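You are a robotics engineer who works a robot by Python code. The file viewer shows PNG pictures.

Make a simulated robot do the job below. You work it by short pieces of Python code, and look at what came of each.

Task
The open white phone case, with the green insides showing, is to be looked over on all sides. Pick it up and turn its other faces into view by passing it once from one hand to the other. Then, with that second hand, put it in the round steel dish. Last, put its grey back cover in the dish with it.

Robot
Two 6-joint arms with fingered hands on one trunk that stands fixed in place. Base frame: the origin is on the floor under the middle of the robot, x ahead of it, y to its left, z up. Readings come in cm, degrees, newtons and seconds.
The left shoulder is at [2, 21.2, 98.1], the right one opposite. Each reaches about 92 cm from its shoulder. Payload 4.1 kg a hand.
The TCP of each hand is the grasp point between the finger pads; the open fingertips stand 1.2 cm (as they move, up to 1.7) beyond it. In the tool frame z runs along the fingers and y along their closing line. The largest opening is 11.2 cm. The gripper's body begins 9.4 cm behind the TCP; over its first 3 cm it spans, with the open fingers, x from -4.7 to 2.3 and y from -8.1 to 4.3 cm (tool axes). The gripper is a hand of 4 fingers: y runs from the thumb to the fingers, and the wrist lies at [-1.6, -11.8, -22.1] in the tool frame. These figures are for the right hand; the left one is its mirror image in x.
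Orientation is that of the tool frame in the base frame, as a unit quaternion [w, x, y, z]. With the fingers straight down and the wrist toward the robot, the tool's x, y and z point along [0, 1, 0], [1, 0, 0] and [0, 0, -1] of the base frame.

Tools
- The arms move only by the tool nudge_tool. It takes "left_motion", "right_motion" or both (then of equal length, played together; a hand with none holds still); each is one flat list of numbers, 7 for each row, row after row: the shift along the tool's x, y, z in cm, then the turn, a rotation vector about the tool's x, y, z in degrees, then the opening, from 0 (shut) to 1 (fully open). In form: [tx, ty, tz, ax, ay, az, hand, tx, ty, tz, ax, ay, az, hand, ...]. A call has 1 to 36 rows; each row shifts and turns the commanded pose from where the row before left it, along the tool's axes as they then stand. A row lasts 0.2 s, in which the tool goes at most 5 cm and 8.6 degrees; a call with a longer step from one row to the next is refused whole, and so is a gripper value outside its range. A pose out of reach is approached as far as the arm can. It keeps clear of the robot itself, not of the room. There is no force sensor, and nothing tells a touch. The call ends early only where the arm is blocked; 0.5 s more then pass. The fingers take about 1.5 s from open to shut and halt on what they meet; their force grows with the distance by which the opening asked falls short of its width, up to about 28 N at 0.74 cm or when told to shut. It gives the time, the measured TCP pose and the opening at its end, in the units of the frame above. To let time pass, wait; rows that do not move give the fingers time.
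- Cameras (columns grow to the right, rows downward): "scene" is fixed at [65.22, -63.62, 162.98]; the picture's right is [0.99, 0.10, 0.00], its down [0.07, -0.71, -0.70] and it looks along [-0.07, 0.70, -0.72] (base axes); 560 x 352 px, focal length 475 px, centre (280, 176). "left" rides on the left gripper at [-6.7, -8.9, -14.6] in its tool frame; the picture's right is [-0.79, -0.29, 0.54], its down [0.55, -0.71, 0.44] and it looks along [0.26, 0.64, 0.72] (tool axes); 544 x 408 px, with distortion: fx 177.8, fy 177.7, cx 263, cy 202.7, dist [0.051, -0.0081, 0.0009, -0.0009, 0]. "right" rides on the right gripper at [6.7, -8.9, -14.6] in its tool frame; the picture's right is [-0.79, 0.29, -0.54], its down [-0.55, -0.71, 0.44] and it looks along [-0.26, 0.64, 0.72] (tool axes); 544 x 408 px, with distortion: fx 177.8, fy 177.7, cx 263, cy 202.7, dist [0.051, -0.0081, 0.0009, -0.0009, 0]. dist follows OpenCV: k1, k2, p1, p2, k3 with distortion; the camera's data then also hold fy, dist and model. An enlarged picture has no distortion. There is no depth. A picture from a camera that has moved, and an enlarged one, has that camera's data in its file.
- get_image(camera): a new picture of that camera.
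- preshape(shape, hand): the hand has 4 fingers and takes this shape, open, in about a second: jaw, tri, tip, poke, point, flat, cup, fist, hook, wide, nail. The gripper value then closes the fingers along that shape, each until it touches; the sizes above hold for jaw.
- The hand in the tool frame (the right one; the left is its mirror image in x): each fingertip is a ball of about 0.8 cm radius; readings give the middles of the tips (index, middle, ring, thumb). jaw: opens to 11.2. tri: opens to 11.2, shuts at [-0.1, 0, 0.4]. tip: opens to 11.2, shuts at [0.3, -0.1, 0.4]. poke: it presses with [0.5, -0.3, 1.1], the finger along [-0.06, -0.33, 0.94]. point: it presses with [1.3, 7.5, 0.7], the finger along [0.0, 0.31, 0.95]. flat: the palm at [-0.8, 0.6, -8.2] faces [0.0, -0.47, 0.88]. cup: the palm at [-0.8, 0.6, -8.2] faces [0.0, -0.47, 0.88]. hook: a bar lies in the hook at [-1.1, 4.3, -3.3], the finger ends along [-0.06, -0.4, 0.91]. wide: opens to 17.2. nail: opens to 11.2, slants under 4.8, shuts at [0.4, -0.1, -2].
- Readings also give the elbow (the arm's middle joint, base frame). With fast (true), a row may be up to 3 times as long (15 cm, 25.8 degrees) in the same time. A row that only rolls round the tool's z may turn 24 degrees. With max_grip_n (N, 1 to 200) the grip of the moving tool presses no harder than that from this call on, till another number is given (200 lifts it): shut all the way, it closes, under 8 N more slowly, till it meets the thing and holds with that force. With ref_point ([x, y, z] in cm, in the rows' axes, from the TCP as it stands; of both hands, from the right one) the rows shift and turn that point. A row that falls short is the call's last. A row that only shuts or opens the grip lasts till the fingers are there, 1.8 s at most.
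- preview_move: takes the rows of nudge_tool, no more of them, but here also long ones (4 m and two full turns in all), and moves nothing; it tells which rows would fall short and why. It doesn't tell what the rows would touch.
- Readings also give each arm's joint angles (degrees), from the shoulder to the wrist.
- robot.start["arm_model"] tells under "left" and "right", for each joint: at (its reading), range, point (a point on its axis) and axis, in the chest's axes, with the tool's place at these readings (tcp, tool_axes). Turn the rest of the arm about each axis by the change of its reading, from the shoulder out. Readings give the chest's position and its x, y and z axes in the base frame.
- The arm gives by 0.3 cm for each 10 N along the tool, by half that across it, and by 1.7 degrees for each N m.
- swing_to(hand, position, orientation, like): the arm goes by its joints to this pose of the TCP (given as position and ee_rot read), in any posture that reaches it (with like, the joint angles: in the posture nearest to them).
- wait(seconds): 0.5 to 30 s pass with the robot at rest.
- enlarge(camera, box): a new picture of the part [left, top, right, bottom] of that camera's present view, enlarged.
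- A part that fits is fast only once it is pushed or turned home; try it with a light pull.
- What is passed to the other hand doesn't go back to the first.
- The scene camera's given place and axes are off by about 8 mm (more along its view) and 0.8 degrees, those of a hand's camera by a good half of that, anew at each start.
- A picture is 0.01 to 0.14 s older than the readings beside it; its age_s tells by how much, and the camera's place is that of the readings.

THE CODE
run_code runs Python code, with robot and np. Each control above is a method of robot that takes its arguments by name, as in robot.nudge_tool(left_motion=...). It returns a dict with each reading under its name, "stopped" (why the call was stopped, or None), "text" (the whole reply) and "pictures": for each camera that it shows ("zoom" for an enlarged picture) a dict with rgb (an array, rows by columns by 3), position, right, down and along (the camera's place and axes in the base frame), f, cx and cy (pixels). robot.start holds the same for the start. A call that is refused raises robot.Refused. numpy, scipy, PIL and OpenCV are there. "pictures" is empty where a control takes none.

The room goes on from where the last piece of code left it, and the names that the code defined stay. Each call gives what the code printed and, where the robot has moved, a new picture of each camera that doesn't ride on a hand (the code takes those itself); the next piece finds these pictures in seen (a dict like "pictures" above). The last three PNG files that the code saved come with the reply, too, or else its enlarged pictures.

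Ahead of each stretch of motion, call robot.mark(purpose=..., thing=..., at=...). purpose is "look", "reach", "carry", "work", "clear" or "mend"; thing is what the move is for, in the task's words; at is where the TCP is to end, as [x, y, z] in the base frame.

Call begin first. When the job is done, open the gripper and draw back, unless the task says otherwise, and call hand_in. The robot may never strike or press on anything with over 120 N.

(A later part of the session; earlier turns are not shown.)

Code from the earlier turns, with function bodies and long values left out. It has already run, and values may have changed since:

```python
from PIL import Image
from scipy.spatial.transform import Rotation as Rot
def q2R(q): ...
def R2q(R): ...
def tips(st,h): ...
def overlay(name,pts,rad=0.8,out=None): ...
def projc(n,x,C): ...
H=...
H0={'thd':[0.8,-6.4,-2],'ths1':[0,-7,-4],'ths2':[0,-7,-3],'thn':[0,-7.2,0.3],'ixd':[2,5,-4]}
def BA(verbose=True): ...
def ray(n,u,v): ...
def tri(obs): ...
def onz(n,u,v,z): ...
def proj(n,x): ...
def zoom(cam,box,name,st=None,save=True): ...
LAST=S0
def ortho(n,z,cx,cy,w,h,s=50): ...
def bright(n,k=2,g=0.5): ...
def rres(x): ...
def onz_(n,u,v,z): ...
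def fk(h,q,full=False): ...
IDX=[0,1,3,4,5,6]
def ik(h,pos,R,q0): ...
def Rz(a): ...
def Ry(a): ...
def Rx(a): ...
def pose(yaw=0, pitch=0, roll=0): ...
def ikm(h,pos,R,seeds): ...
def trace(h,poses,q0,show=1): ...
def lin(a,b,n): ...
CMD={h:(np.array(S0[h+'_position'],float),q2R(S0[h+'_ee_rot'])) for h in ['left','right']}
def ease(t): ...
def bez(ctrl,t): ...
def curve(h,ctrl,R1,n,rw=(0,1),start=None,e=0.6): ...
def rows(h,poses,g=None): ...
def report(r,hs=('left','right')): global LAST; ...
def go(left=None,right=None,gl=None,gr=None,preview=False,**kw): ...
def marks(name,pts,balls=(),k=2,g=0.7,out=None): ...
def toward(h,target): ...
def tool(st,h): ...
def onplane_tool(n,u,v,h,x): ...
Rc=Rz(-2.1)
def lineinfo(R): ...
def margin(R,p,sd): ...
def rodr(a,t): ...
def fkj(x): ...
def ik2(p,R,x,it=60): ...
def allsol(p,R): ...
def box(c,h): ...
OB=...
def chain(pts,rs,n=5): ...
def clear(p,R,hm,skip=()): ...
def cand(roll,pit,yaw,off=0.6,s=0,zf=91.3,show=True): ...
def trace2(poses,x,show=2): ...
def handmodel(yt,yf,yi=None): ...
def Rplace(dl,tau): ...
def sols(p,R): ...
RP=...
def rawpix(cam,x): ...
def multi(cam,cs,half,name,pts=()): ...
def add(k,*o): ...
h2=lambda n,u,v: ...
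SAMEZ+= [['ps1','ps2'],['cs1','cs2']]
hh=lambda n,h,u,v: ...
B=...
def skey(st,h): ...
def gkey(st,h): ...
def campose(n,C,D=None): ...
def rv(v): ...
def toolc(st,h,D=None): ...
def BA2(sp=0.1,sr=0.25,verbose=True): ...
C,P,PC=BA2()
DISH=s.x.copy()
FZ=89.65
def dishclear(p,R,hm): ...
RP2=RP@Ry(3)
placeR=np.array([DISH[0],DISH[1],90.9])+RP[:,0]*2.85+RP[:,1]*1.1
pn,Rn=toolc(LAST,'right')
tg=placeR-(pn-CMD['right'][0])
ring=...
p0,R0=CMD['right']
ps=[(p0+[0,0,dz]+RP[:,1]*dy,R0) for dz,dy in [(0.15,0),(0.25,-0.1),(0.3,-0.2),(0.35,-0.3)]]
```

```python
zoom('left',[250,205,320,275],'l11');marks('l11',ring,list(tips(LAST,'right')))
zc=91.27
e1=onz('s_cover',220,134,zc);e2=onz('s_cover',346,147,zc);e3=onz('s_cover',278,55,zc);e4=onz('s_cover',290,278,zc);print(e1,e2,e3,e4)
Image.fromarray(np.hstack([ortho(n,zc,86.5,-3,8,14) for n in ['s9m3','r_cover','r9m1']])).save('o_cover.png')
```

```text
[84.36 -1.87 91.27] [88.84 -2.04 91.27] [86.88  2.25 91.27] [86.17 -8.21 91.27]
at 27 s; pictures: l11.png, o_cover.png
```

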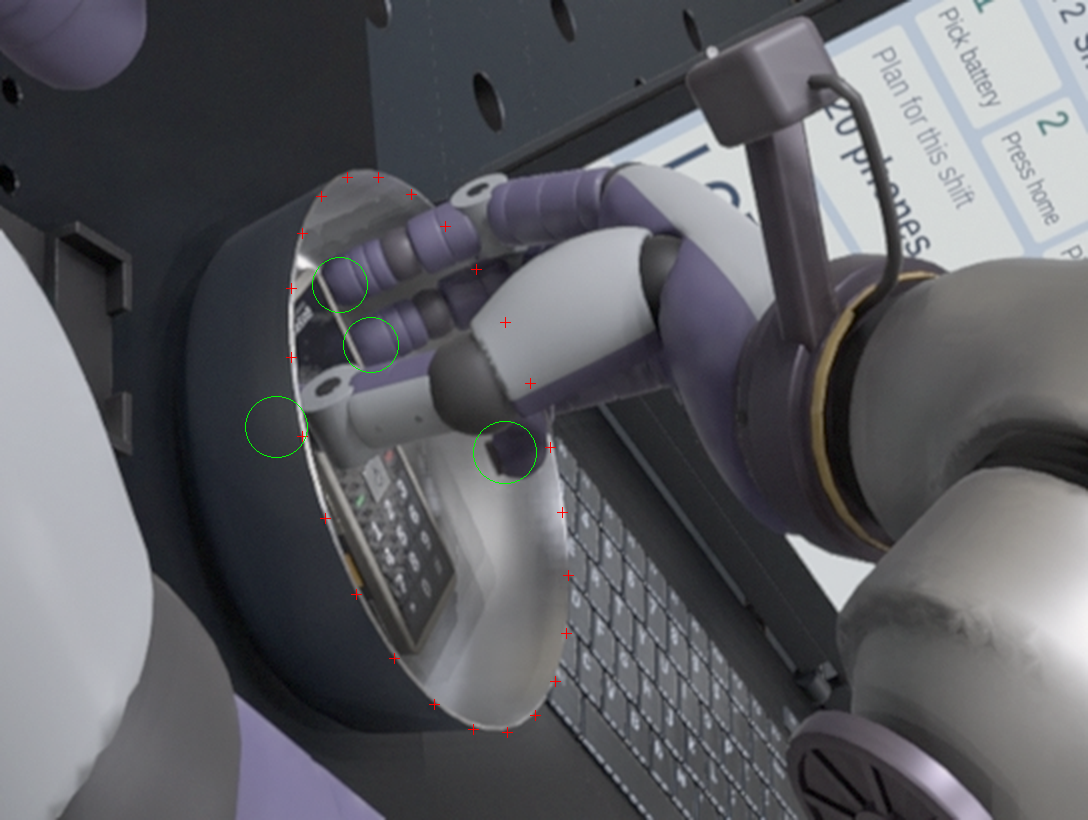

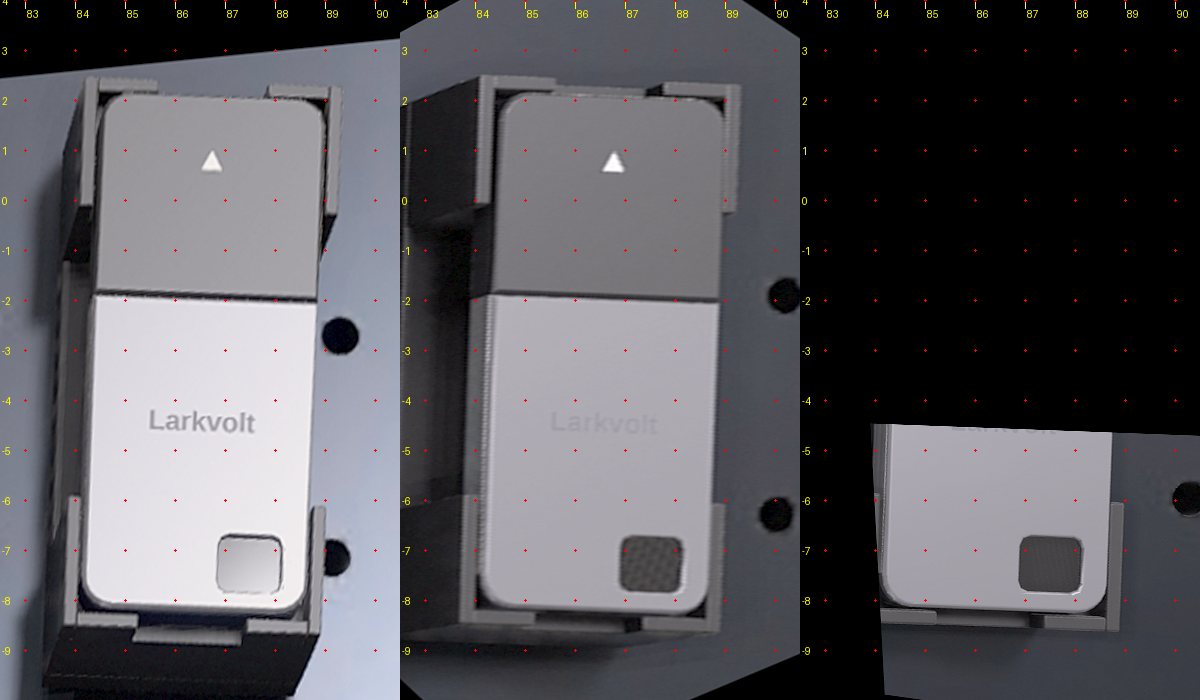

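```python
print('power button now',tri([h2('s11',526,426),h2('l11',377,476)]))
COV=np.array([86.56,-3.02,91.09]);DZ=-0.28
OB={k:(c+[0,0,DZ],h) for k,(c,h) in OB.items()}
for a in [(47,14,-16.5),(48,14,-16),(47,14,-17.5),(47,15,-16)]:
    cand(*a,0.2,-0.55,91.1)
pG,RG=cand(47.5,14,-16.5,0.2,-0.55,91.1)
p0,R0=CMD['right']
up=p0+[0,0,4.2]-RP[:,1]*0.3
ps=curve('right',[up],R0,4,e=0.3)
hv=pG+[-0.3,0,2.6]
n=13
# yaw leads, roll follows
def eul(t):
    a=ease(np.clip(t/0.6,0,1));b=0.5*ease(t)+0.5*t
    return pose(-45+a*28.5,14*b,3+44.5*b)
print(np.degrees(Rot.from_matrix(eul(0).T@R0).magnitude()))
for t in np.linspace(0,1,n+1)[1:]:
    u=0.5*ease(t)+0.5*t
    ps.append((bez([up,up+[1,2,6],hv+[-3,-1,5],hv],u),eul(t)))
dn=lin(ps[-1],(pG,RG),4)
x=trace2(ps+dn,np.array(LAST['right_joint angles'])[IDX],1)
print([min(v[0] for v in dishclear(p,R,handmodel(-3.7,3.5)).values()) for p,R in ps])
r=go(right=ps+dn,preview=True)
```

```text
power button now (array([ 68.28, -19.33,  91.03]), [0.05, 0.05])
(47, 14, -16.5, 0.2, -0.55) line [  4.4 -21.6] TCP [86.31 -3.35 91.46] th [-2.54  0.46 90.67] mi [ 2.54 -1.56 91.1 ]
    shut {'thumb': (0.11, 'plate'), 'middle': (0.18, 'w1-1'), 'index': (-0.14, 'cover'), 'ring': (0.1, 'cover'), 'palm': (4.93, 'e-1-1')}
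    open {'thumb': (0.19, 'board'), 'middle': (0.18, 'cover'), 'index': (0.93, 'cover'), 'ring': (0.1, 'cover'), 'palm': (4.93, 'e-1-1')}
     [([-11, 78, 23, 7, 18, 22], 2.07), ([-7, 72, 49, -71, -6, 97], 0.79)]
(48, 14, -16, 0.2, -0.55) line [  4.3 -21. ] TCP [86.3  -3.36 91.47] th [-2.56  0.43 90.68] mi [ 2.56 -1.53 91.1 ]
    shut {'thumb': (0.12, 'plate'), 'middle': (0.2, 'w1-1'), 'index': (-0.12, 'cover'), 'ring': (0.02, 'cover'), 'palm': (4.89, 'e-1-1')}
    open {'thumb': (0.2, 'board'), 'middle': (0.19, 'cover'), 'index': (0.95, 'cover'), 'ring': (0.02, 'cover'), 'palm': (4.89, 'e-1-1')}
     [([-11, 79, 21, 11, 20, 18], 1.82), ([-7, 72, 49, -74, -7, 100], 0.88)]
(47, 14, -17.5, 0.2, -0.55) line [  4.4 -22.6] TCP [86.31 -3.35 91.46] th [-2.53  0.5  90.67] mi [ 2.53 -1.6  91.1 ]
    shut {'thumb': (0.11, 'plate'), 'middle': (0.14, 'w1-1'), 'index': (-0.14, 'cover'), 'ring': (0.12, 'cover'), 'palm': (4.91, 'e-1-1')}
    open {'thumb': (0.19, 'board'), 'middle': (0.16, 'cover'), 'index': (0.94, 'cover'), 'ring': (0.12, 'cover'), 'palm': (4.91, 'e-1-1')}
     [([-11, 76, 27, 4, 15, 25], 2.24), ([-9, 72, 49, -61, -4, 88], 0.83)]
(47, 15, -16, 0.2, -0.55) line [  5.4 -21.2] TCP [86.3  -3.35 91.41] th [-2.55  0.43 90.57] mi [ 2.55 -1.53 91.1 ]
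    shut {'thumb': (0.01, 'plate'), 'middle': (0.21, 'w1-1'), 'index': (-0.18, 'cover'), 'ring': (0.03, 'cover'), 'palm': (4.9, 'e-1-1')}
    open {'thumb': (0.08, 'board'), 'middle': (0.18, 'cover'), 'index': (0.92, 'cover'), 'ring': (0.03, 'cover'), 'palm': (4.9, 'e-1-1')}
     [([-11, 77, 24, 9, 17, 18], 2.34), ([-8, 72, 49, -65, -6, 91], 0.94)]
(47.5, 14, -16.5, 0.2, -0.55) line [  4.4 -21.6] TCP [86.31 -3.36 91.47] th [-2.54  0.45 90.67] mi [ 2.54 -1.55 91.1 ]
    shut {'thumb': (0.11, 'plate'), 'middle': (0.18, 'w1-1'), 'index': (-0.13, 'cover'), 'ring': (0.06, 'cover'), 'palm': (4.91, 'e-1-1')}
    open {'thumb': (0.19, 'board'), 'middle': (0.18, 'cover'), 'index': (0.94, 'cover'), 'ring': (0.06, 'cover'), 'palm': (4.91, 'e-1-1')}
     [([-11, 78, 23, 8, 18, 20], 2.12), ([-7, 72, 49, -70, -6, 96], 0.85)]
6.672228412193778e-16
    0 [ 70.7 -16.7  92.2] [-18  53  70 -63  58  96] 0.0 4.7 1
    1 [ 70.7 -16.6  93.4] [-18  53  69 -62  59  94] 0.0 4.68 2
    2 [ 70.6 -16.6  94.5] [-19  52  68 -61  60  92] 0.0 4.63 2
    3 [ 70.6 -16.5  95.5] [-19  52  66 -60  61  91] 0.0 4.59 1
    4 [ 70.8 -16.2  96.3] [-19  51  69 -61  58  92] 0.0 4.64 3
    5 [ 71.3 -15.6  97.1] [-19  48  72 -63  53  93] 0.0 4.56 5
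    6 [ 72.1 -14.7  98. ] [-18  47  74 -64  47  92] 0.0 4.25 7
    7 [ 73.2 -13.5  98.6] [-17  46  75 -64  39  89] 0.0 3.7 7
    8 [ 74.8 -12.   98.9] [-16  47  74 -62  32  85] 0.0 3.0 7
    9 [ 76.6 -10.4  99. ] [-15  49  70 -57  26  78] 0.0 2.33 7
    10 [78.5 -8.7 98.7] [-15  52  64 -48  21  69] 0.0 1.84 9
    11 [80.4 -7.1 98.2] [-14  56  58 -40  18  63] 0.0 1.53 8
    12 [82.2 -5.8 97.4] [-14  60  52 -33  16  57] 0.0 1.32 7
    13 [83.6 -4.7 96.5] [-14  65  45 -22  16  48] 0.0 1.42 11
    14 [84.8 -4.  95.6] [-13  69  37 -11  16  38] 0.0 1.8 11
    15 [85.5 -3.6 94.8] [-13  72  30  -1  17  29] 0.0 2.21 10
    16 [86.  -3.4 94.1] [-12  75  26   6  18  23] 0.0 2.3 7
    17 [86.1 -3.4 93.4] [-12  75  25   6  18  22] 0.0 2.29 1
    18 [86.2 -3.4 92.8] [-11  76  25   7  18  22] 0.0 2.26 1
    19 [86.2 -3.4 92.1] [-11  77  24   8  18  21] 0.0 2.2 1
    20 [86.3 -3.4 91.5] [-11  78  23   8  18  20] 0.0 2.12 1
  end [-11  78  23   8  18  20] max step 11 min sv 1.32 max err 0.0
[0.79, 1.08, 1.31, 1.76, 2.16, 2.72, 3.34, 3.69, 4.04, 4.77, 6.02, 6.72, 7.1, 7.75, 6.31, 5.04, 3.92]
right 21 rows, max step 2.57 7.03
every row is in reach
right fingertips at the last pose, as now bent (base frame): [[89.6, -3.5, 92.8], [89.6, -4.9, 91.4], [82.4, -7.9, 92.3], [83.0, -2.2, 90.5]]
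at 27 s; pictures: scene
```

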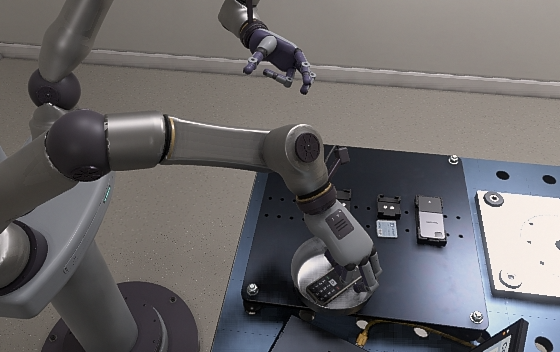

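```python
robot.mark(purpose='reach',thing='grey back cover',at=[float(x) for x in pG])
r=go(right=ps,gr=[0.48]*6+[0.52]*11)
for c in ['right','left']:
    uv,p=rawpix(c,[P[k] for k in P]+[COV]);print(c,{k:x.round().astype(int).tolist() for k,x in zip(list(P)+['COV'],uv)})
    Image.fromarray(p['rgb']).resize((1088,816)).save(c+'.png')
cv=[np.array([COV[0],COV[1],91.27])+Rc@[a,b,0] for a in (-2.23,2.23) for b in (-5.1,-2.95,0,2.95,5.1)]
zoom('scene',[370,165,480,260],'s12');marks('s12',cv,list(tips(LAST,'right')))
```

```text
right 17 rows, max step 2.57 7.03
t 30.9 stopped None
right [85.97, -3.44, 94.01] err [-0.04 -0.08 -0.06] [-0.1 -0.1  0.1] w 5.68 tri tips [[0.89, 3.69, 0.39], [-1.03, 3.68, 0.51], [-2.72, -2.02, -4.56], [0.02, -3.73, 0.28]] q [-11.8, 73.8, 0.0, 27.6, 5.8, 17.2, 22.8]
right {'b0': [-1, -1], 'b1': [145, 235], 'b2': [-1, -1], 'b3': [432, 219], 'spk': [2352, -5931], 'sc1': [12248, -31800], 'sc2': [21262, -73257], 'sc3': [-827961, -4705411], 'sc4': [311, 526], 'tri': [227, 264], 'cwin': [302, 253], 'hs1': [220, 380], 'hs2': [225, 354], 'h1': [369832, -1872453], 'h2': [-5404460, -133253218], 'h3': [185, 585], 'h4': [301, 607], 'h5': [207, 476], 'h6': [297, 487], 'cs1': [281, 476], 'cs2': [-852, -20143], 'ps1': [221, 217], 'ps2': [325, 210], 'COV': [262, 264]}
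left {'b0': [152, 265], 'b1': [196, 119], 'b2': [279, 294], 'b3': [270, 192], 'spk': [229, 225], 'sc1': [227, 227], 'sc2': [231, 230], 'sc3': [250, 240], 'sc4': [248, 226], 'tri': [233, 169], 'cwin': [248, 181], 'hs1': [232, 195], 'hs2': [233, 192], 'h1': [227, 240], 'h2': [239, 246], 'h3': [229, 214], 'h4': [240, 220], 'h5': [230, 206], 'h6': [240, 213], 'cs1': [241, 228], 'cs2': [241, 236], 'ps1': [215, 132], 'ps2': [249, 167], 'COV': [240, 176]}
at 31 s; pictures: scene, right.png, left.png, s12.png
```

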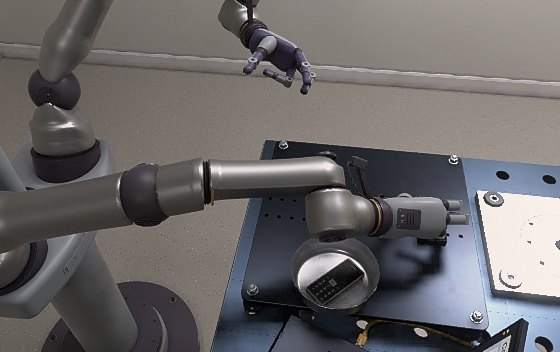

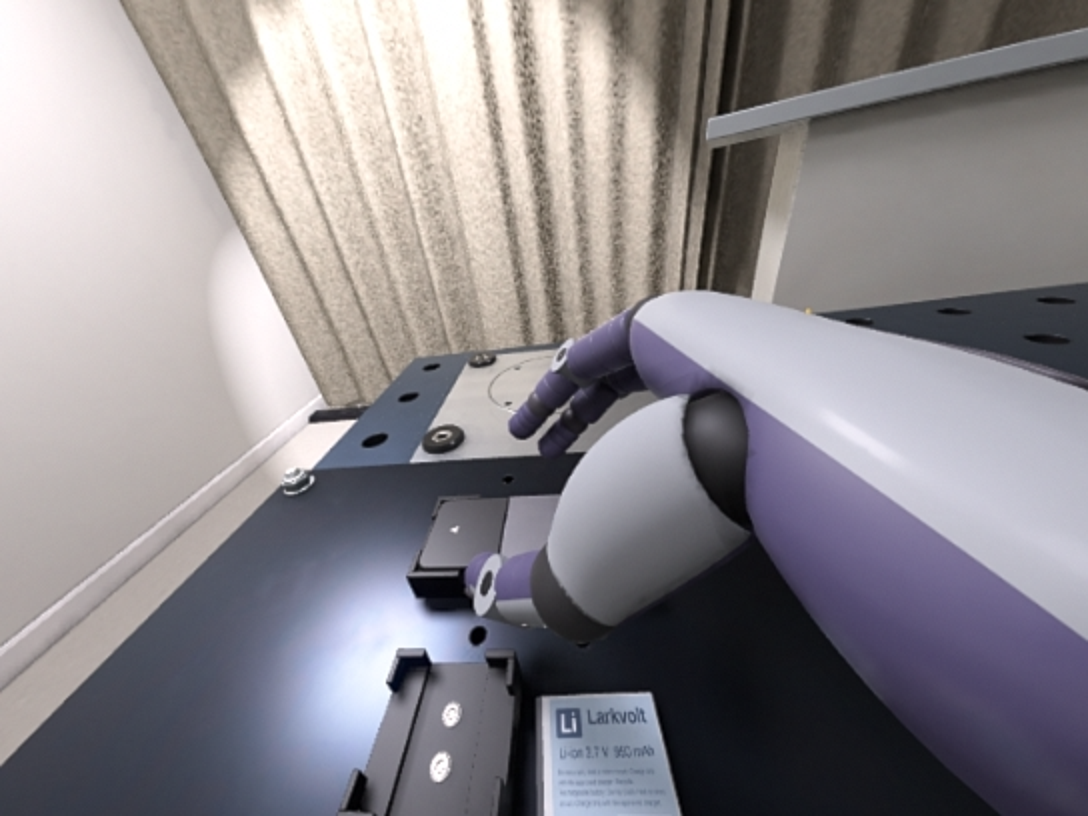

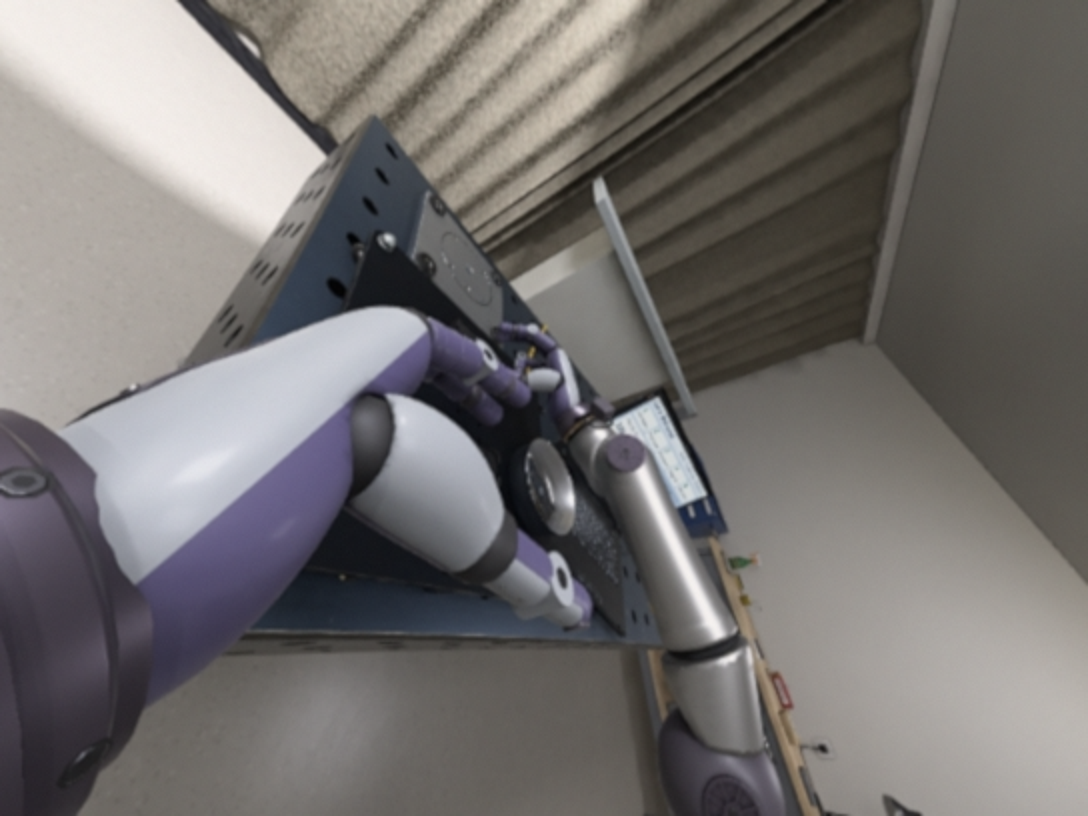

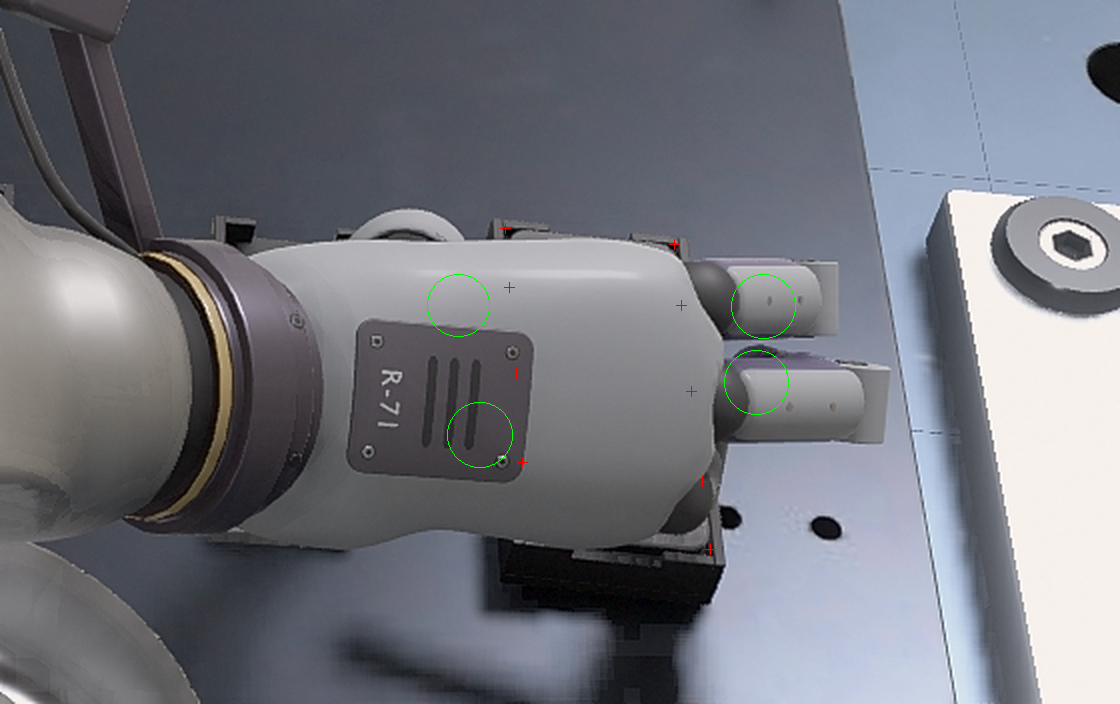

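```python
multi('right',[(147,240),(222,219),(224,368),(232,275)],28,'r12m',list(P))
zoom('right',[195,190,305,320],'r12');marks('r12',cv,list(tips(LAST,'right')))
zoom('left',[238,150,295,205],'l12');marks('l12',cv,list(tips(LAST,'right')))
```

```text
at 31 s; pictures: r12m.png, r12.png, l12.png
```

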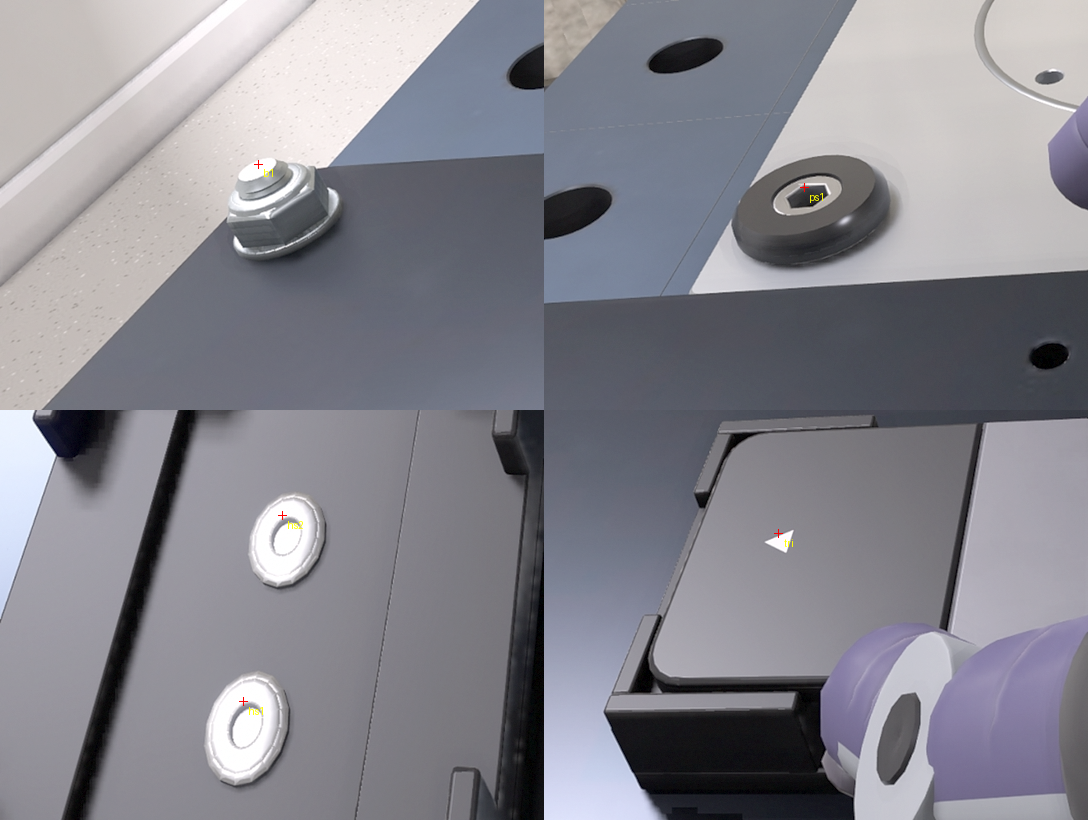

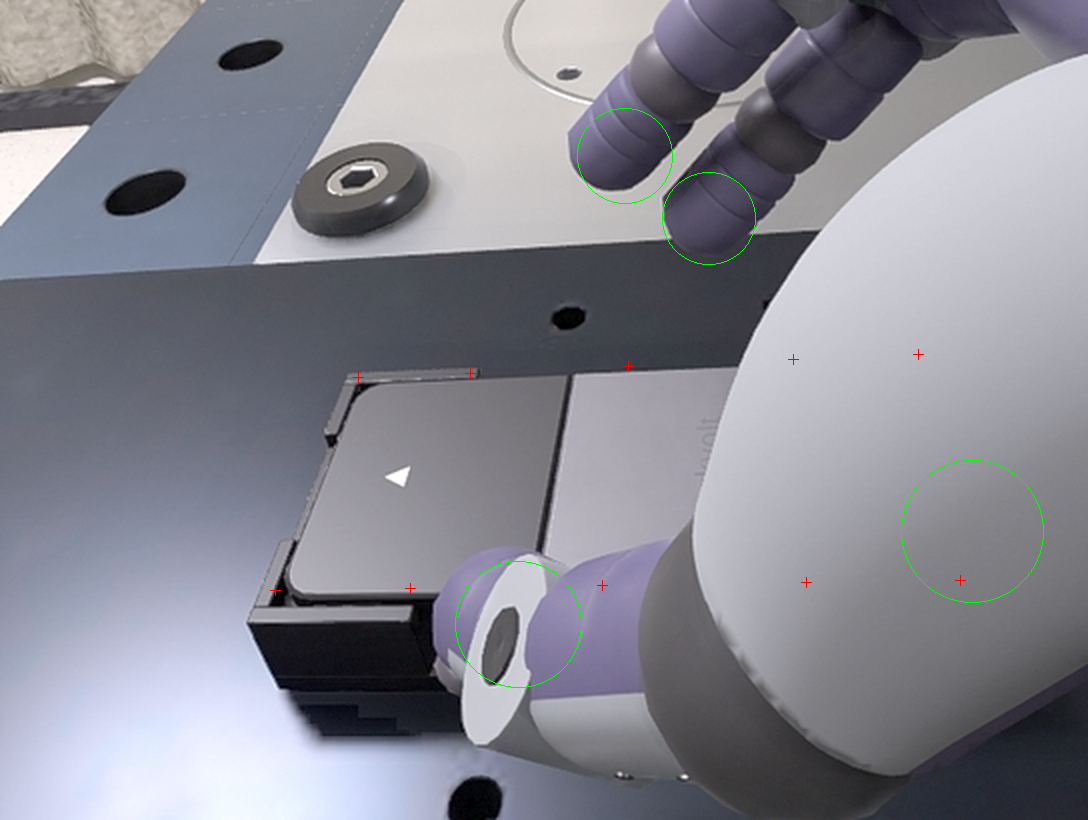

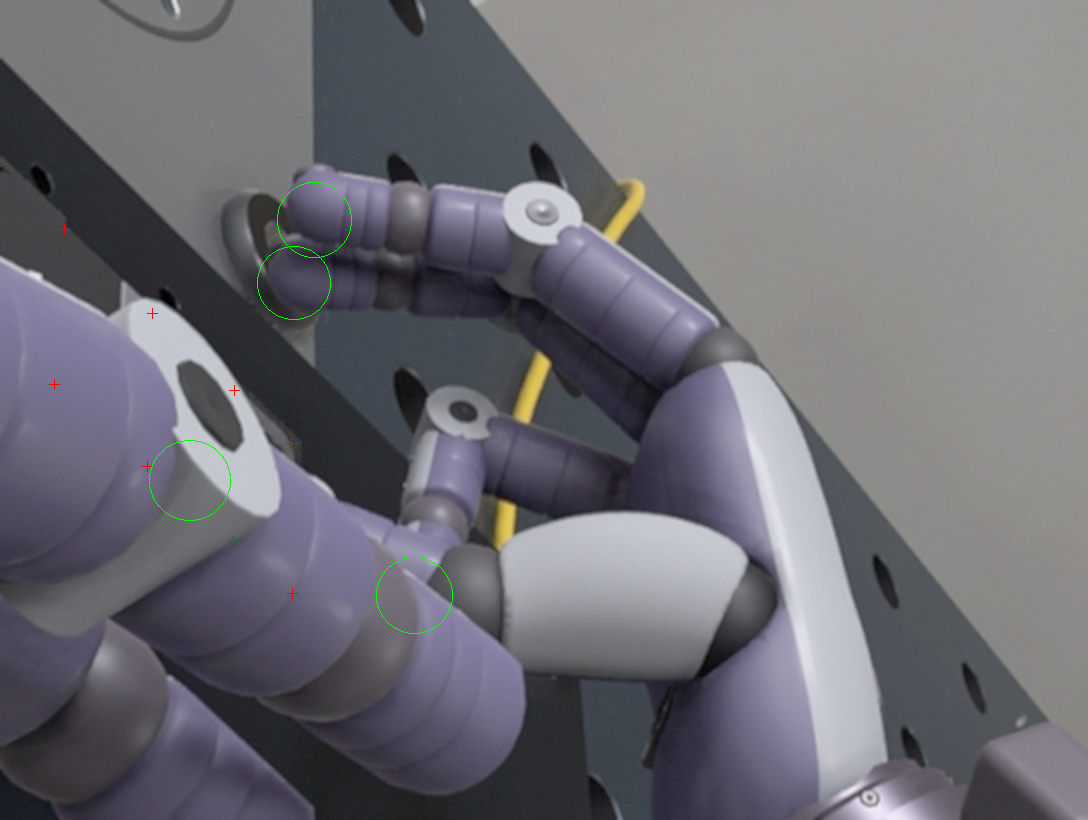

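```python
add('b1',('r12m0',258,168));add('ps1',('r12m1',264,195));add('hs2',('r12m2',287,129));add('hs1',('r12m2',246,319));add('tri',('r12m3',238,131))
add('h7',('r12m1',505,356),('s9m1',56,294),('s9m3',457,150),h2('l12',41,180));SAMEZ[3].append('h7')
for k,a,b in [('bp1',(273,79),(377,342)),('bp2',(346,31),(368,451)),('bp3',(419,139),(502,461)),('bp4',(346,190),(513,353))]: pass
H['Qix']=[hh('l12','right',542,211)];H0['Qix']=[2.05,4.6,-4];del H['Qix']
B+=[('r12','right',0,308.5,71.5),('r12','right',1,354,105),('l12','right',0,158,105),('l12','right',1,149.5,139.5)]
C,P,PC=BA2(verbose=False)
print(C.round(2));print({k:P[k].round(2).tolist() for k in ['tri','cwin','h3','h7','hs2']},PC[gkey(LAST,'right')].round(2))
pn,Rn=toolc(LAST,'right')
for k,o in {'index':[h2('r12',617,143),h2('l12',316,210)],'middle':[h2('r12',708,210),h2('l12',299,279)]}.items():
    x,e=tri(o);print(k,x,e,(Rn.T@(x-pn)).round(2))
zc=(P['tri'][2]+P['cwin'][2])/2
print(zc,[onz('s_cover',220,134,zc),onz('s_cover',346,147,zc)],onz('r12',571/2,375/2,zc),onz('r12m3',250,268,zc))
print('cover lower edge',[onz('r12m3',250,281,z) for z in (zc-.25,zc-.35,zc-.45)])
marks('r12',cv,list(pn+np.array(LAST['right_fingertips'])@Rn.T))
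```

```text
[[-0.49  0.12  0.21 -0.37 -0.73  0.19]
 [-0.21 -0.11 -0.54  0.09  0.2  -0.26]
 [ 0.04 -0.    1.4   0.62  0.14  0.1 ]]
{'tri': [86.71, 0.72, 91.24], 'cwin': [87.48, -7.27, 91.24], 'h3': [72.37, -0.56, 89.48], 'h7': [92.37, -1.32, 89.48], 'hs2': [79.39, -0.69, 90.32]} [ 0.08  0.05  0.04 -0.06 -0.15  0.05]
index [89.63 -3.4  95.48] [0.08, 0.08] [1.07 3.68 0.37]
middle [89.54 -4.78 94.02] [0.08, 0.08] [-0.94  3.61  0.38]
91.24094482010852 [array([84.33, -1.88, 91.24]), array([88.81, -2.05, 91.24])] [88.82 -1.99 91.24] [8.447e+01 5.000e-02 9.124e+01]
cover lower edge [array([84.47,  0.11, 90.99]), array([84.54,  0.15, 90.89]), array([84.61,  0.19, 90.79])]
at 31 s; pictures: r12.png
```

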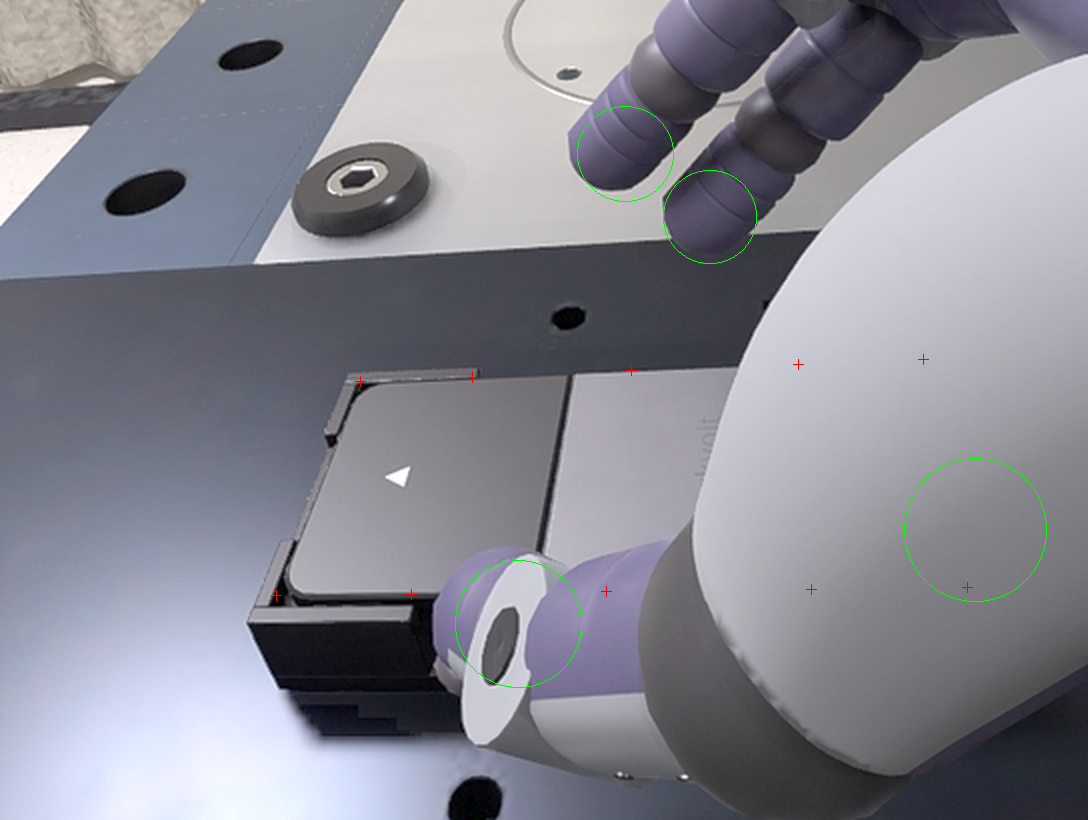

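```python
COV=np.array([86.53,-3.04,91.07])
def cand2(roll,pit,yaw,off=0.15,s=-0.4,zm=90.97,show=True):
    R=pose(yaw,pit,roll)
    from scipy.optimize import brentq
    f=lambda w:((R@np.array([-1.05,w,.1]))@Rc[:,0])-(4.47+1.36)
    w=brentq(f,4,9);th=np.array([0,-w/2+off,.3]);mi=np.array([-1.05,w/2+off,.4])
    p=COV+Rc@[0,s,0]-R@((th+mi)/2);p[2]=zm-(R@((th+mi)/2))[2]
    if show:
        L=lambda v:((p+R@v-[COV[0],COV[1],0])@Rc).round(2)
        x,e,sv=ik2(p,R,[-11,78,23,8,18,20],300)
        print((roll,pit,yaw),'w',round(w-1.6,2),'TCP',p.round(2),'th',L(th),'mi',L(mi),x.round().astype(int),round(e,2),round(sv,2))
        print('    shut',clear(p,R,handmodel(th[1],mi[1],2.0),[('thumb','cover'),('middle','cover')]))
        print('    open',clear(p,R,handmodel(-3.73,3.66)))
    return p,R
for a in [(47.5,14,-16.5),(48,13,-16.5),(49,12.5,-16.5),(49,12,-17),(50,12,-16.5),(50,11.5,-17.5),(51,12.5,-15.5)]: cand2(*a)
```

```text
(47.5, 14, -16.5) w 4.56 TCP [86.26 -3.26 91.54] th [-2.91  0.68 90.63] mi [ 2.91 -1.48 91.31] [-11  77  24   8  18  20] 0.0 2.22
    shut {'thumb': (0.15, 'plate'), 'middle': (0.41, 'w1-1'), 'index': (0.27, 'cover'), 'ring': (0.14, 'cover'), 'palm': (4.89, 'e-1-1')}
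    open {'thumb': (0.06, 'bh'), 'middle': (0.34, 'cover'), 'index': (1.14, 'cover'), 'ring': (0.14, 'cover'), 'palm': (4.89, 'e-1-1')}
(48, 13, -16.5) w 4.55 TCP [86.27 -3.27 91.54] th [-2.92  0.67 90.69] mi [ 2.92 -1.47 91.25] [-11  79  20   8  20  21] 0.0 1.67
    shut {'thumb': (0.2, 'plate'), 'middle': (0.37, 'w1-1'), 'index': (0.25, 'cover'), 'ring': (0.11, 'cover'), 'palm': (4.87, 'e-1-1')}
    open {'thumb': (0.1, 'bh'), 'middle': (0.35, 'cover'), 'index': (1.12, 'cover'), 'ring': (0.11, 'cover'), 'palm': (4.87, 'e-1-1')}
(49, 12.5, -16.5) w 4.54 TCP [86.27 -3.28 91.55] th [-2.91  0.67 90.72] mi [ 2.92 -1.47 91.22] [-11  80  18  10  22  20] 0.0 1.35
    shut {'thumb': (0.24, 'plate'), 'middle': (0.35, 'w1-1'), 'index': (0.25, 'cover'), 'ring': (0.03, 'cover'), 'palm': (4.8, 'e-1-1')}
    open {'thumb': (0.12, 'bh'), 'middle': (0.35, 'cover'), 'index': (1.11, 'cover'), 'ring': (0.03, 'cover'), 'palm': (4.8, 'e-1-1')}
(49, 12, -17) w 4.55 TCP [86.27 -3.28 91.55] th [-2.91  0.69 90.75] mi [ 2.92 -1.49 91.19] [-11  79  19   9  22  22] 0.0 1.42
    shut {'thumb': (0.26, 'plate'), 'middle': (0.31, 'w1-1'), 'index': (0.23, 'cover'), 'ring': (0.04, 'cover'), 'palm': (4.8, 'e-1-1')}
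    open {'thumb': (0.14, 'bh'), 'middle': (0.34, 'cover'), 'index': (1.1, 'cover'), 'ring': (0.04, 'cover'), 'palm': (4.8, 'e-1-1')}
(50, 12, -16.5) w 4.53 TCP [86.27 -3.29 91.55] th [-2.92  0.66 90.76] mi [ 2.92 -1.46 91.18] [-10  81  15  12  24  20] 0.0 0.93
    shut {'thumb': (0.27, 'plate'), 'middle': (0.32, 'w1-1'), 'index': (0.25, 'cover'), 'ring': (-0.05, 'cover'), 'palm': (4.74, 'e-1-1')}
    open {'thumb': (0.15, 'bh'), 'middle': (0.36, 'cover'), 'index': (1.11, 'cover'), 'ring': (-0.05, 'cover'), 'palm': (4.74, 'e-1-1')}
(50, 11.5, -17.5) w 4.56 TCP [86.28 -3.29 91.55] th [-2.91  0.71 90.78] mi [ 2.92 -1.51 91.16] [-11  79  19  10  21  22] 0.0 1.59
    shut {'thumb': (0.29, 'plate'), 'middle': (0.26, 'w1-1'), 'index': (0.23, 'cover'), 'ring': (-0.03, 'cover'), 'palm': (4.73, 'e-1-1')}
    open {'thumb': (0.15, 'bh'), 'middle': (0.34, 'cover'), 'index': (1.1, 'cover'), 'ring': (-0.03, 'cover'), 'palm': (4.73, 'e-1-1')}
(51, 12.5, -15.5) w 4.49 TCP [86.26 -3.31 91.55] th [-2.91  0.59 90.74] mi [ 2.91 -1.39 91.2 ] [-10  83  10  15  27  16] 0.14 1.04
    shut {'thumb': (0.25, 'plate'), 'middle': (0.38, 'w1-1'), 'index': (0.28, 'cover'), 'ring': (-0.15, 'cover'), 'palm': (4.64, 'board')}
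    open {'thumb': (0.16, 'bh'), 'middle': (0.38, 'cover'), 'index': (1.13, 'cover'), 'ring': (-0.15, 'cover'), 'palm': (4.64, 'board')}
at 31 s; pictures: none, as the robot has not moved
```

```python
pG,RG=cand2(49,12,-17.3,0.15,-0.45)
pn,Rn=toolc(LAST,'right');tg=pG-(pn-CMD['right'][0]);print(tg)
ps=curve('right',[tg+[0.03,0,1.0],tg],RG,5,rw=(0,0.6))
r=go(right=ps,preview=True)
if 'every row is in reach' in r['text']:
    robot.mark(purpose='reach',thing='grey back cover',at=[float(x) for x in pG])
    r=go(right=ps)
    cv=[np.array([COV[0],COV[1],91.24])+Rc@[a,b,0] for a in (-2.23,2.23) for b in (-5.1,-2.95,0,2.95,5.1)]
    zoom('right',[195,190,305,320],'r13');marks('r13',cv+[P['tri'],P['ps1'],P['h7']],list(tips(LAST,'right')))
    zoom('left',[232,150,289,205],'l13');marks('l13',cv,list(tips(LAST,'right')))
    zoom('scene',[380,180,475,260],'s13');marks('s13',cv,list(tips(LAST,'right')))
    print(((tips(LAST,'right')-[COV[0],COV[1],0])@Rc).round(2))
```

```text
(49, 12, -17.3) w 4.56 TCP [86.27 -3.33 91.55] th [-2.92  0.66 90.75] mi [ 2.91 -1.56 91.19] [-11  79  21   8  20  23] 0.0 1.7
    shut {'thumb': (0.26, 'plate'), 'middle': (0.26, 'w1-1'), 'index': (0.23, 'cover'), 'ring': (0.05, 'cover'), 'palm': (4.82, 'e-1-1')}
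    open {'thumb': (0.14, 'bh'), 'middle': (0.34, 'cover'), 'index': (1.1, 'cover'), 'ring': (0.05, 'cover'), 'palm': (4.82, 'e-1-1')}
[86.22712322 -3.29548038 91.57135009]
right 5 rows, max step 0.65 0.99
every row is in reach
right fingertips at the last pose, as now bent (base frame): [[89.8, -3.6, 92.8], [89.8, -4.9, 91.3], [82.5, -7.7, 92.2], [82.9, -2.1, 90.7]]
right 5 rows, max step 0.65 0.99
t 32.1 stopped None
right [86.18, -3.45, 91.6] err [-0.05 -0.15  0.03] [-0.1  0.   0.1] w 5.67 tri tips [[0.89, 3.69, 0.39], [-1.03, 3.68, 0.51], [-2.72, -2.02, -4.56], [0.02, -3.73, 0.28]] q [-10.8, 77.7, 0.0, 22.2, 8.7, 19.7, 22.1]
[[ 3.3  -0.49 92.77]
 [ 3.29 -1.7  91.28]
 [-3.79 -4.9  92.1 ]
 [-3.77  0.74 90.66]]
at 32 s; pictures: scene, r13.png, l13.png, s13.png
```

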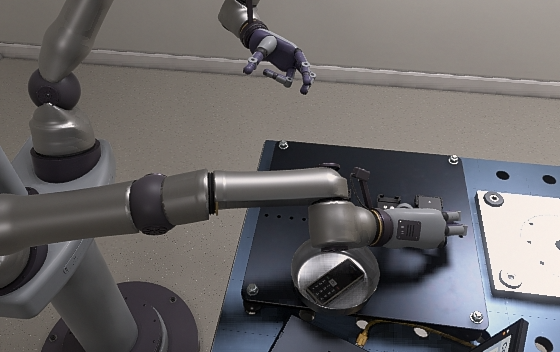

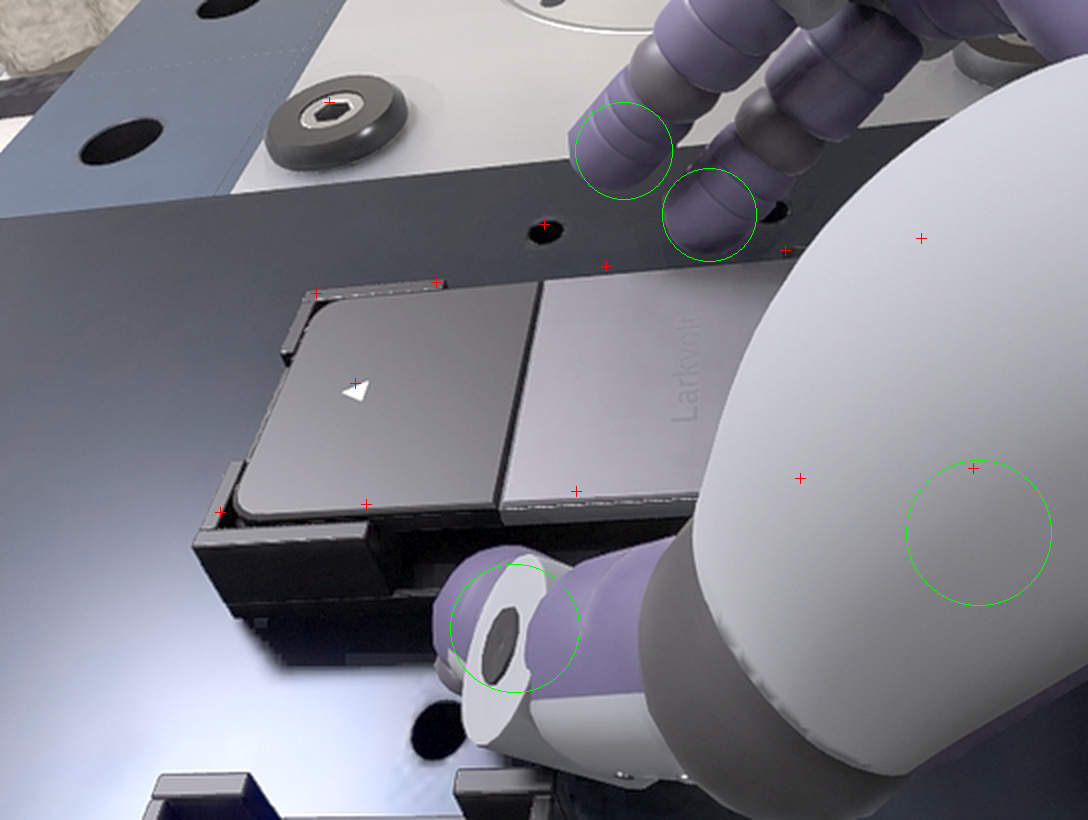

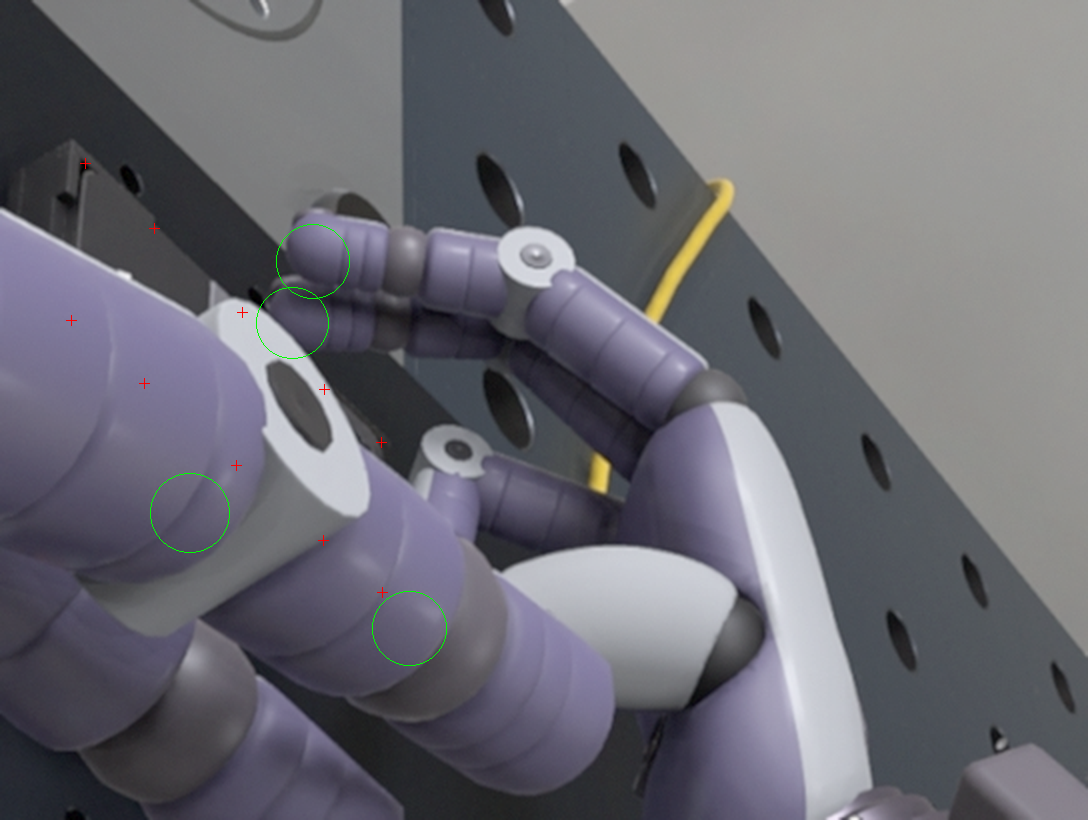

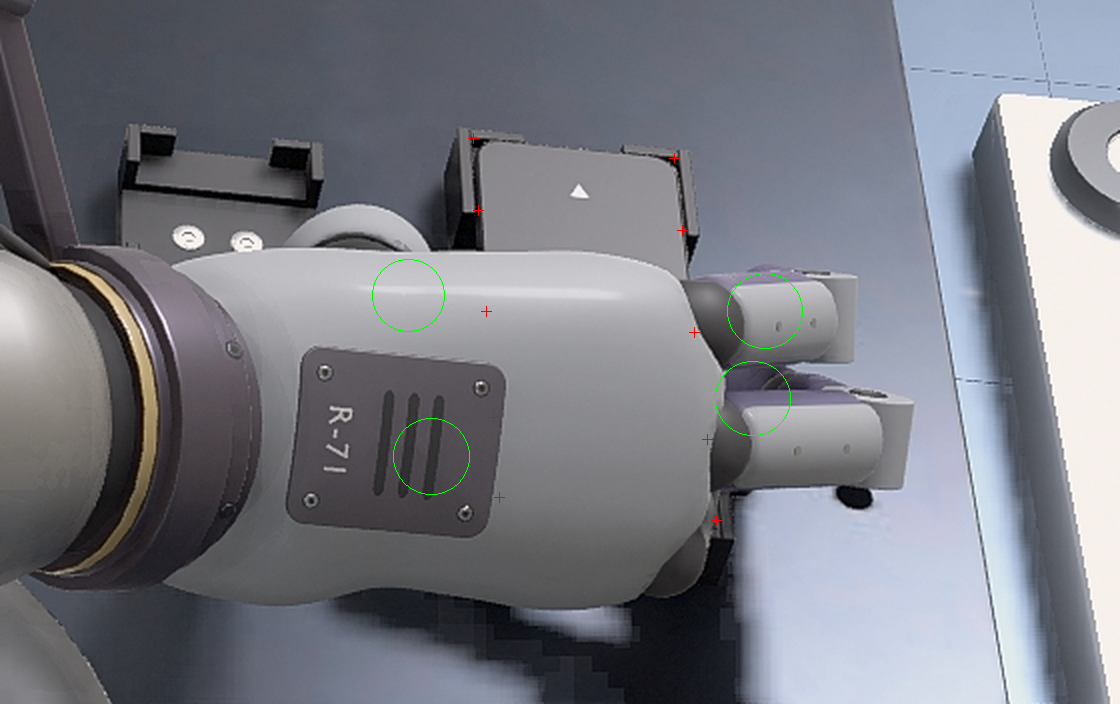

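```python
multi('right',[(140,225),(215,212),(212,335),(205,375)],28,'r13m',list(P))
```

```text
at 32 s; pictures: r13m.png
```

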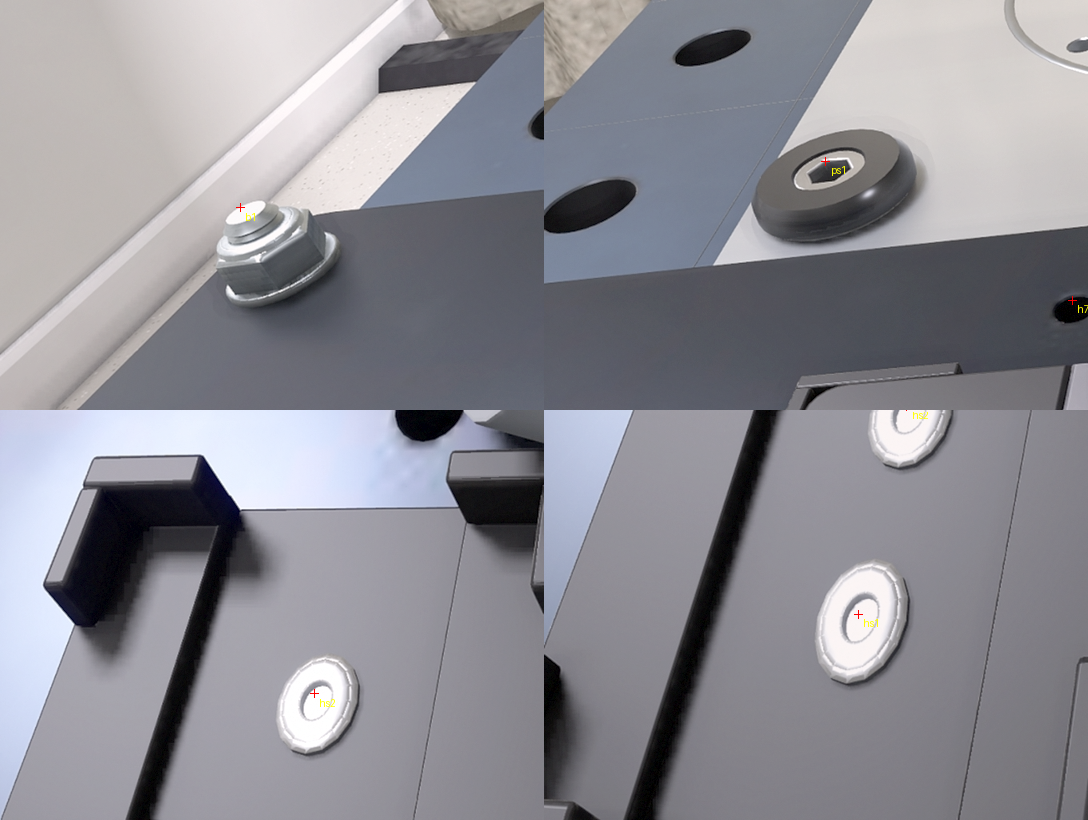

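```python
add('b1',('r13m0',246,212));add('ps1',('r13m1',286,168));add('hs2',('r13m2',317,293));add('hs1',('r13m3',317,210));add('tri',h2('r13',358,391));add('h7',h2('r13',546,232))
B+=[('l13','right',0,157.5,127),('r13','right',0,308.5,71.5)]
C,P,PC=BA2(verbose=False)
print({k:P[k].round(2).tolist() for k in ['tri','cwin','h7']},PC[gkey(LAST,'right')].round(2))
pn,Rn=toolc(LAST,'right');L=lambda X:((X-[COV[0],COV[1],0])@Rc).round(2)
for k,o in {'index':[h2('r13',617,143),h2('l13',315,254)],'middle':[h2('r13',708,210),h2('l13',298,320)]}.items():
    x,e=tri(o);print(k,L(x),e,(Rn.T@(x-pn)).round(2))
print(L(pn+np.array(LAST['right_fingertips'])@Rn.T))
print('at contact',L(pn+np.array([[0,-2.95,.3],[-1.05,3.2,.4]])@Rn.T))
zc=P['tri'][2]
print('edges',L(onz('r13',600/2,495/2,zc)),L(onz('r13',700/2,268/2,zc)),[L(onz('r13',600/2,518/2,z)) for z in (zc-.3,zc-.4,zc-.5)])
```

```text
{'tri': [86.7, 0.72, 91.22], 'cwin': [87.47, -7.27, 91.22], 'h7': [92.35, -1.32, 89.46]} [ 0.02  0.01  0.11 -0.02 -0.14  0.1 ]
index [ 3.38 -0.38 92.94] [0.07, 0.07] [0.99 3.73 0.45]
middle [ 3.3  -1.69 91.45] [0.05, 0.05] [-1.    3.68  0.47]
[[ 3.32 -0.47 92.89]
 [ 3.31 -1.69 91.4 ]
 [-3.76 -4.9  92.21]
 [-3.74  0.74 90.76]]
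at contact [[-3.    0.54 90.9 ]
 [ 2.82 -1.65 91.35]]
edges [-2.18 -0.28 91.22] [ 2.19 -1.53 91.22] [array([-2.31, -0.23, 90.92]), array([-2.23, -0.21, 90.82]), array([-2.15, -0.19, 90.72])]
at 32 s; pictures: none, as the robot has not moved
```

```python
p0,R0=CMD['right']
r=go(right=[(p0+[0.04,0.1,-0.17],R0)])
r=go(right=[CMD['right']],gr=0.25,max_grip_n=6)
zoom('right',[195,190,305,320],'r14');marks('r14',cv+[P['tri'],P['ps1'],P['h7']],list(tips(LAST,'right')))
zoom('left',[232,150,289,205],'l14');marks('l14',cv,list(tips(LAST,'right')))
print(L(tips(LAST,'right')))
```

```text
right 1 rows, max step 0.2 0.0
t 32.7 stopped None
right [86.14, -3.44, 91.55] err [-0.13 -0.24  0.15] [-0.   0.2  0.1] w 5.63 tri tips [[0.89, 3.69, 0.39], [-1.03, 3.68, 0.51], [-2.72, -2.02, -4.56], [0.07, -3.78, 0.32]] q [-10.8, 77.7, 0.0, 22.1, 8.8, 19.9, 22.1]
right 1 rows, max step 0.0 0.0
t 33.8 stopped None
right [86.12, -3.31, 91.39] err [-0.15 -0.11 -0.01] [-0.3 -0.   0.3] w 4.21 tri tips [[0.75, 2.53, 0.37], [-1.13, 3.15, 0.51], [-2.71, -2.26, -5.17], [0.02, -2.77, 0.31]] q [-10.8, 77.9, 0.0, 22.2, 8.9, 19.7, 21.7]
[[ 2.12 -0.16 92.23]
 [ 2.72 -1.49 90.89]
 [-4.27 -5.13 92.26]
 [-2.92  0.64 90.62]]
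at 34 s; pictures: scene, r14.png, l14.png
```

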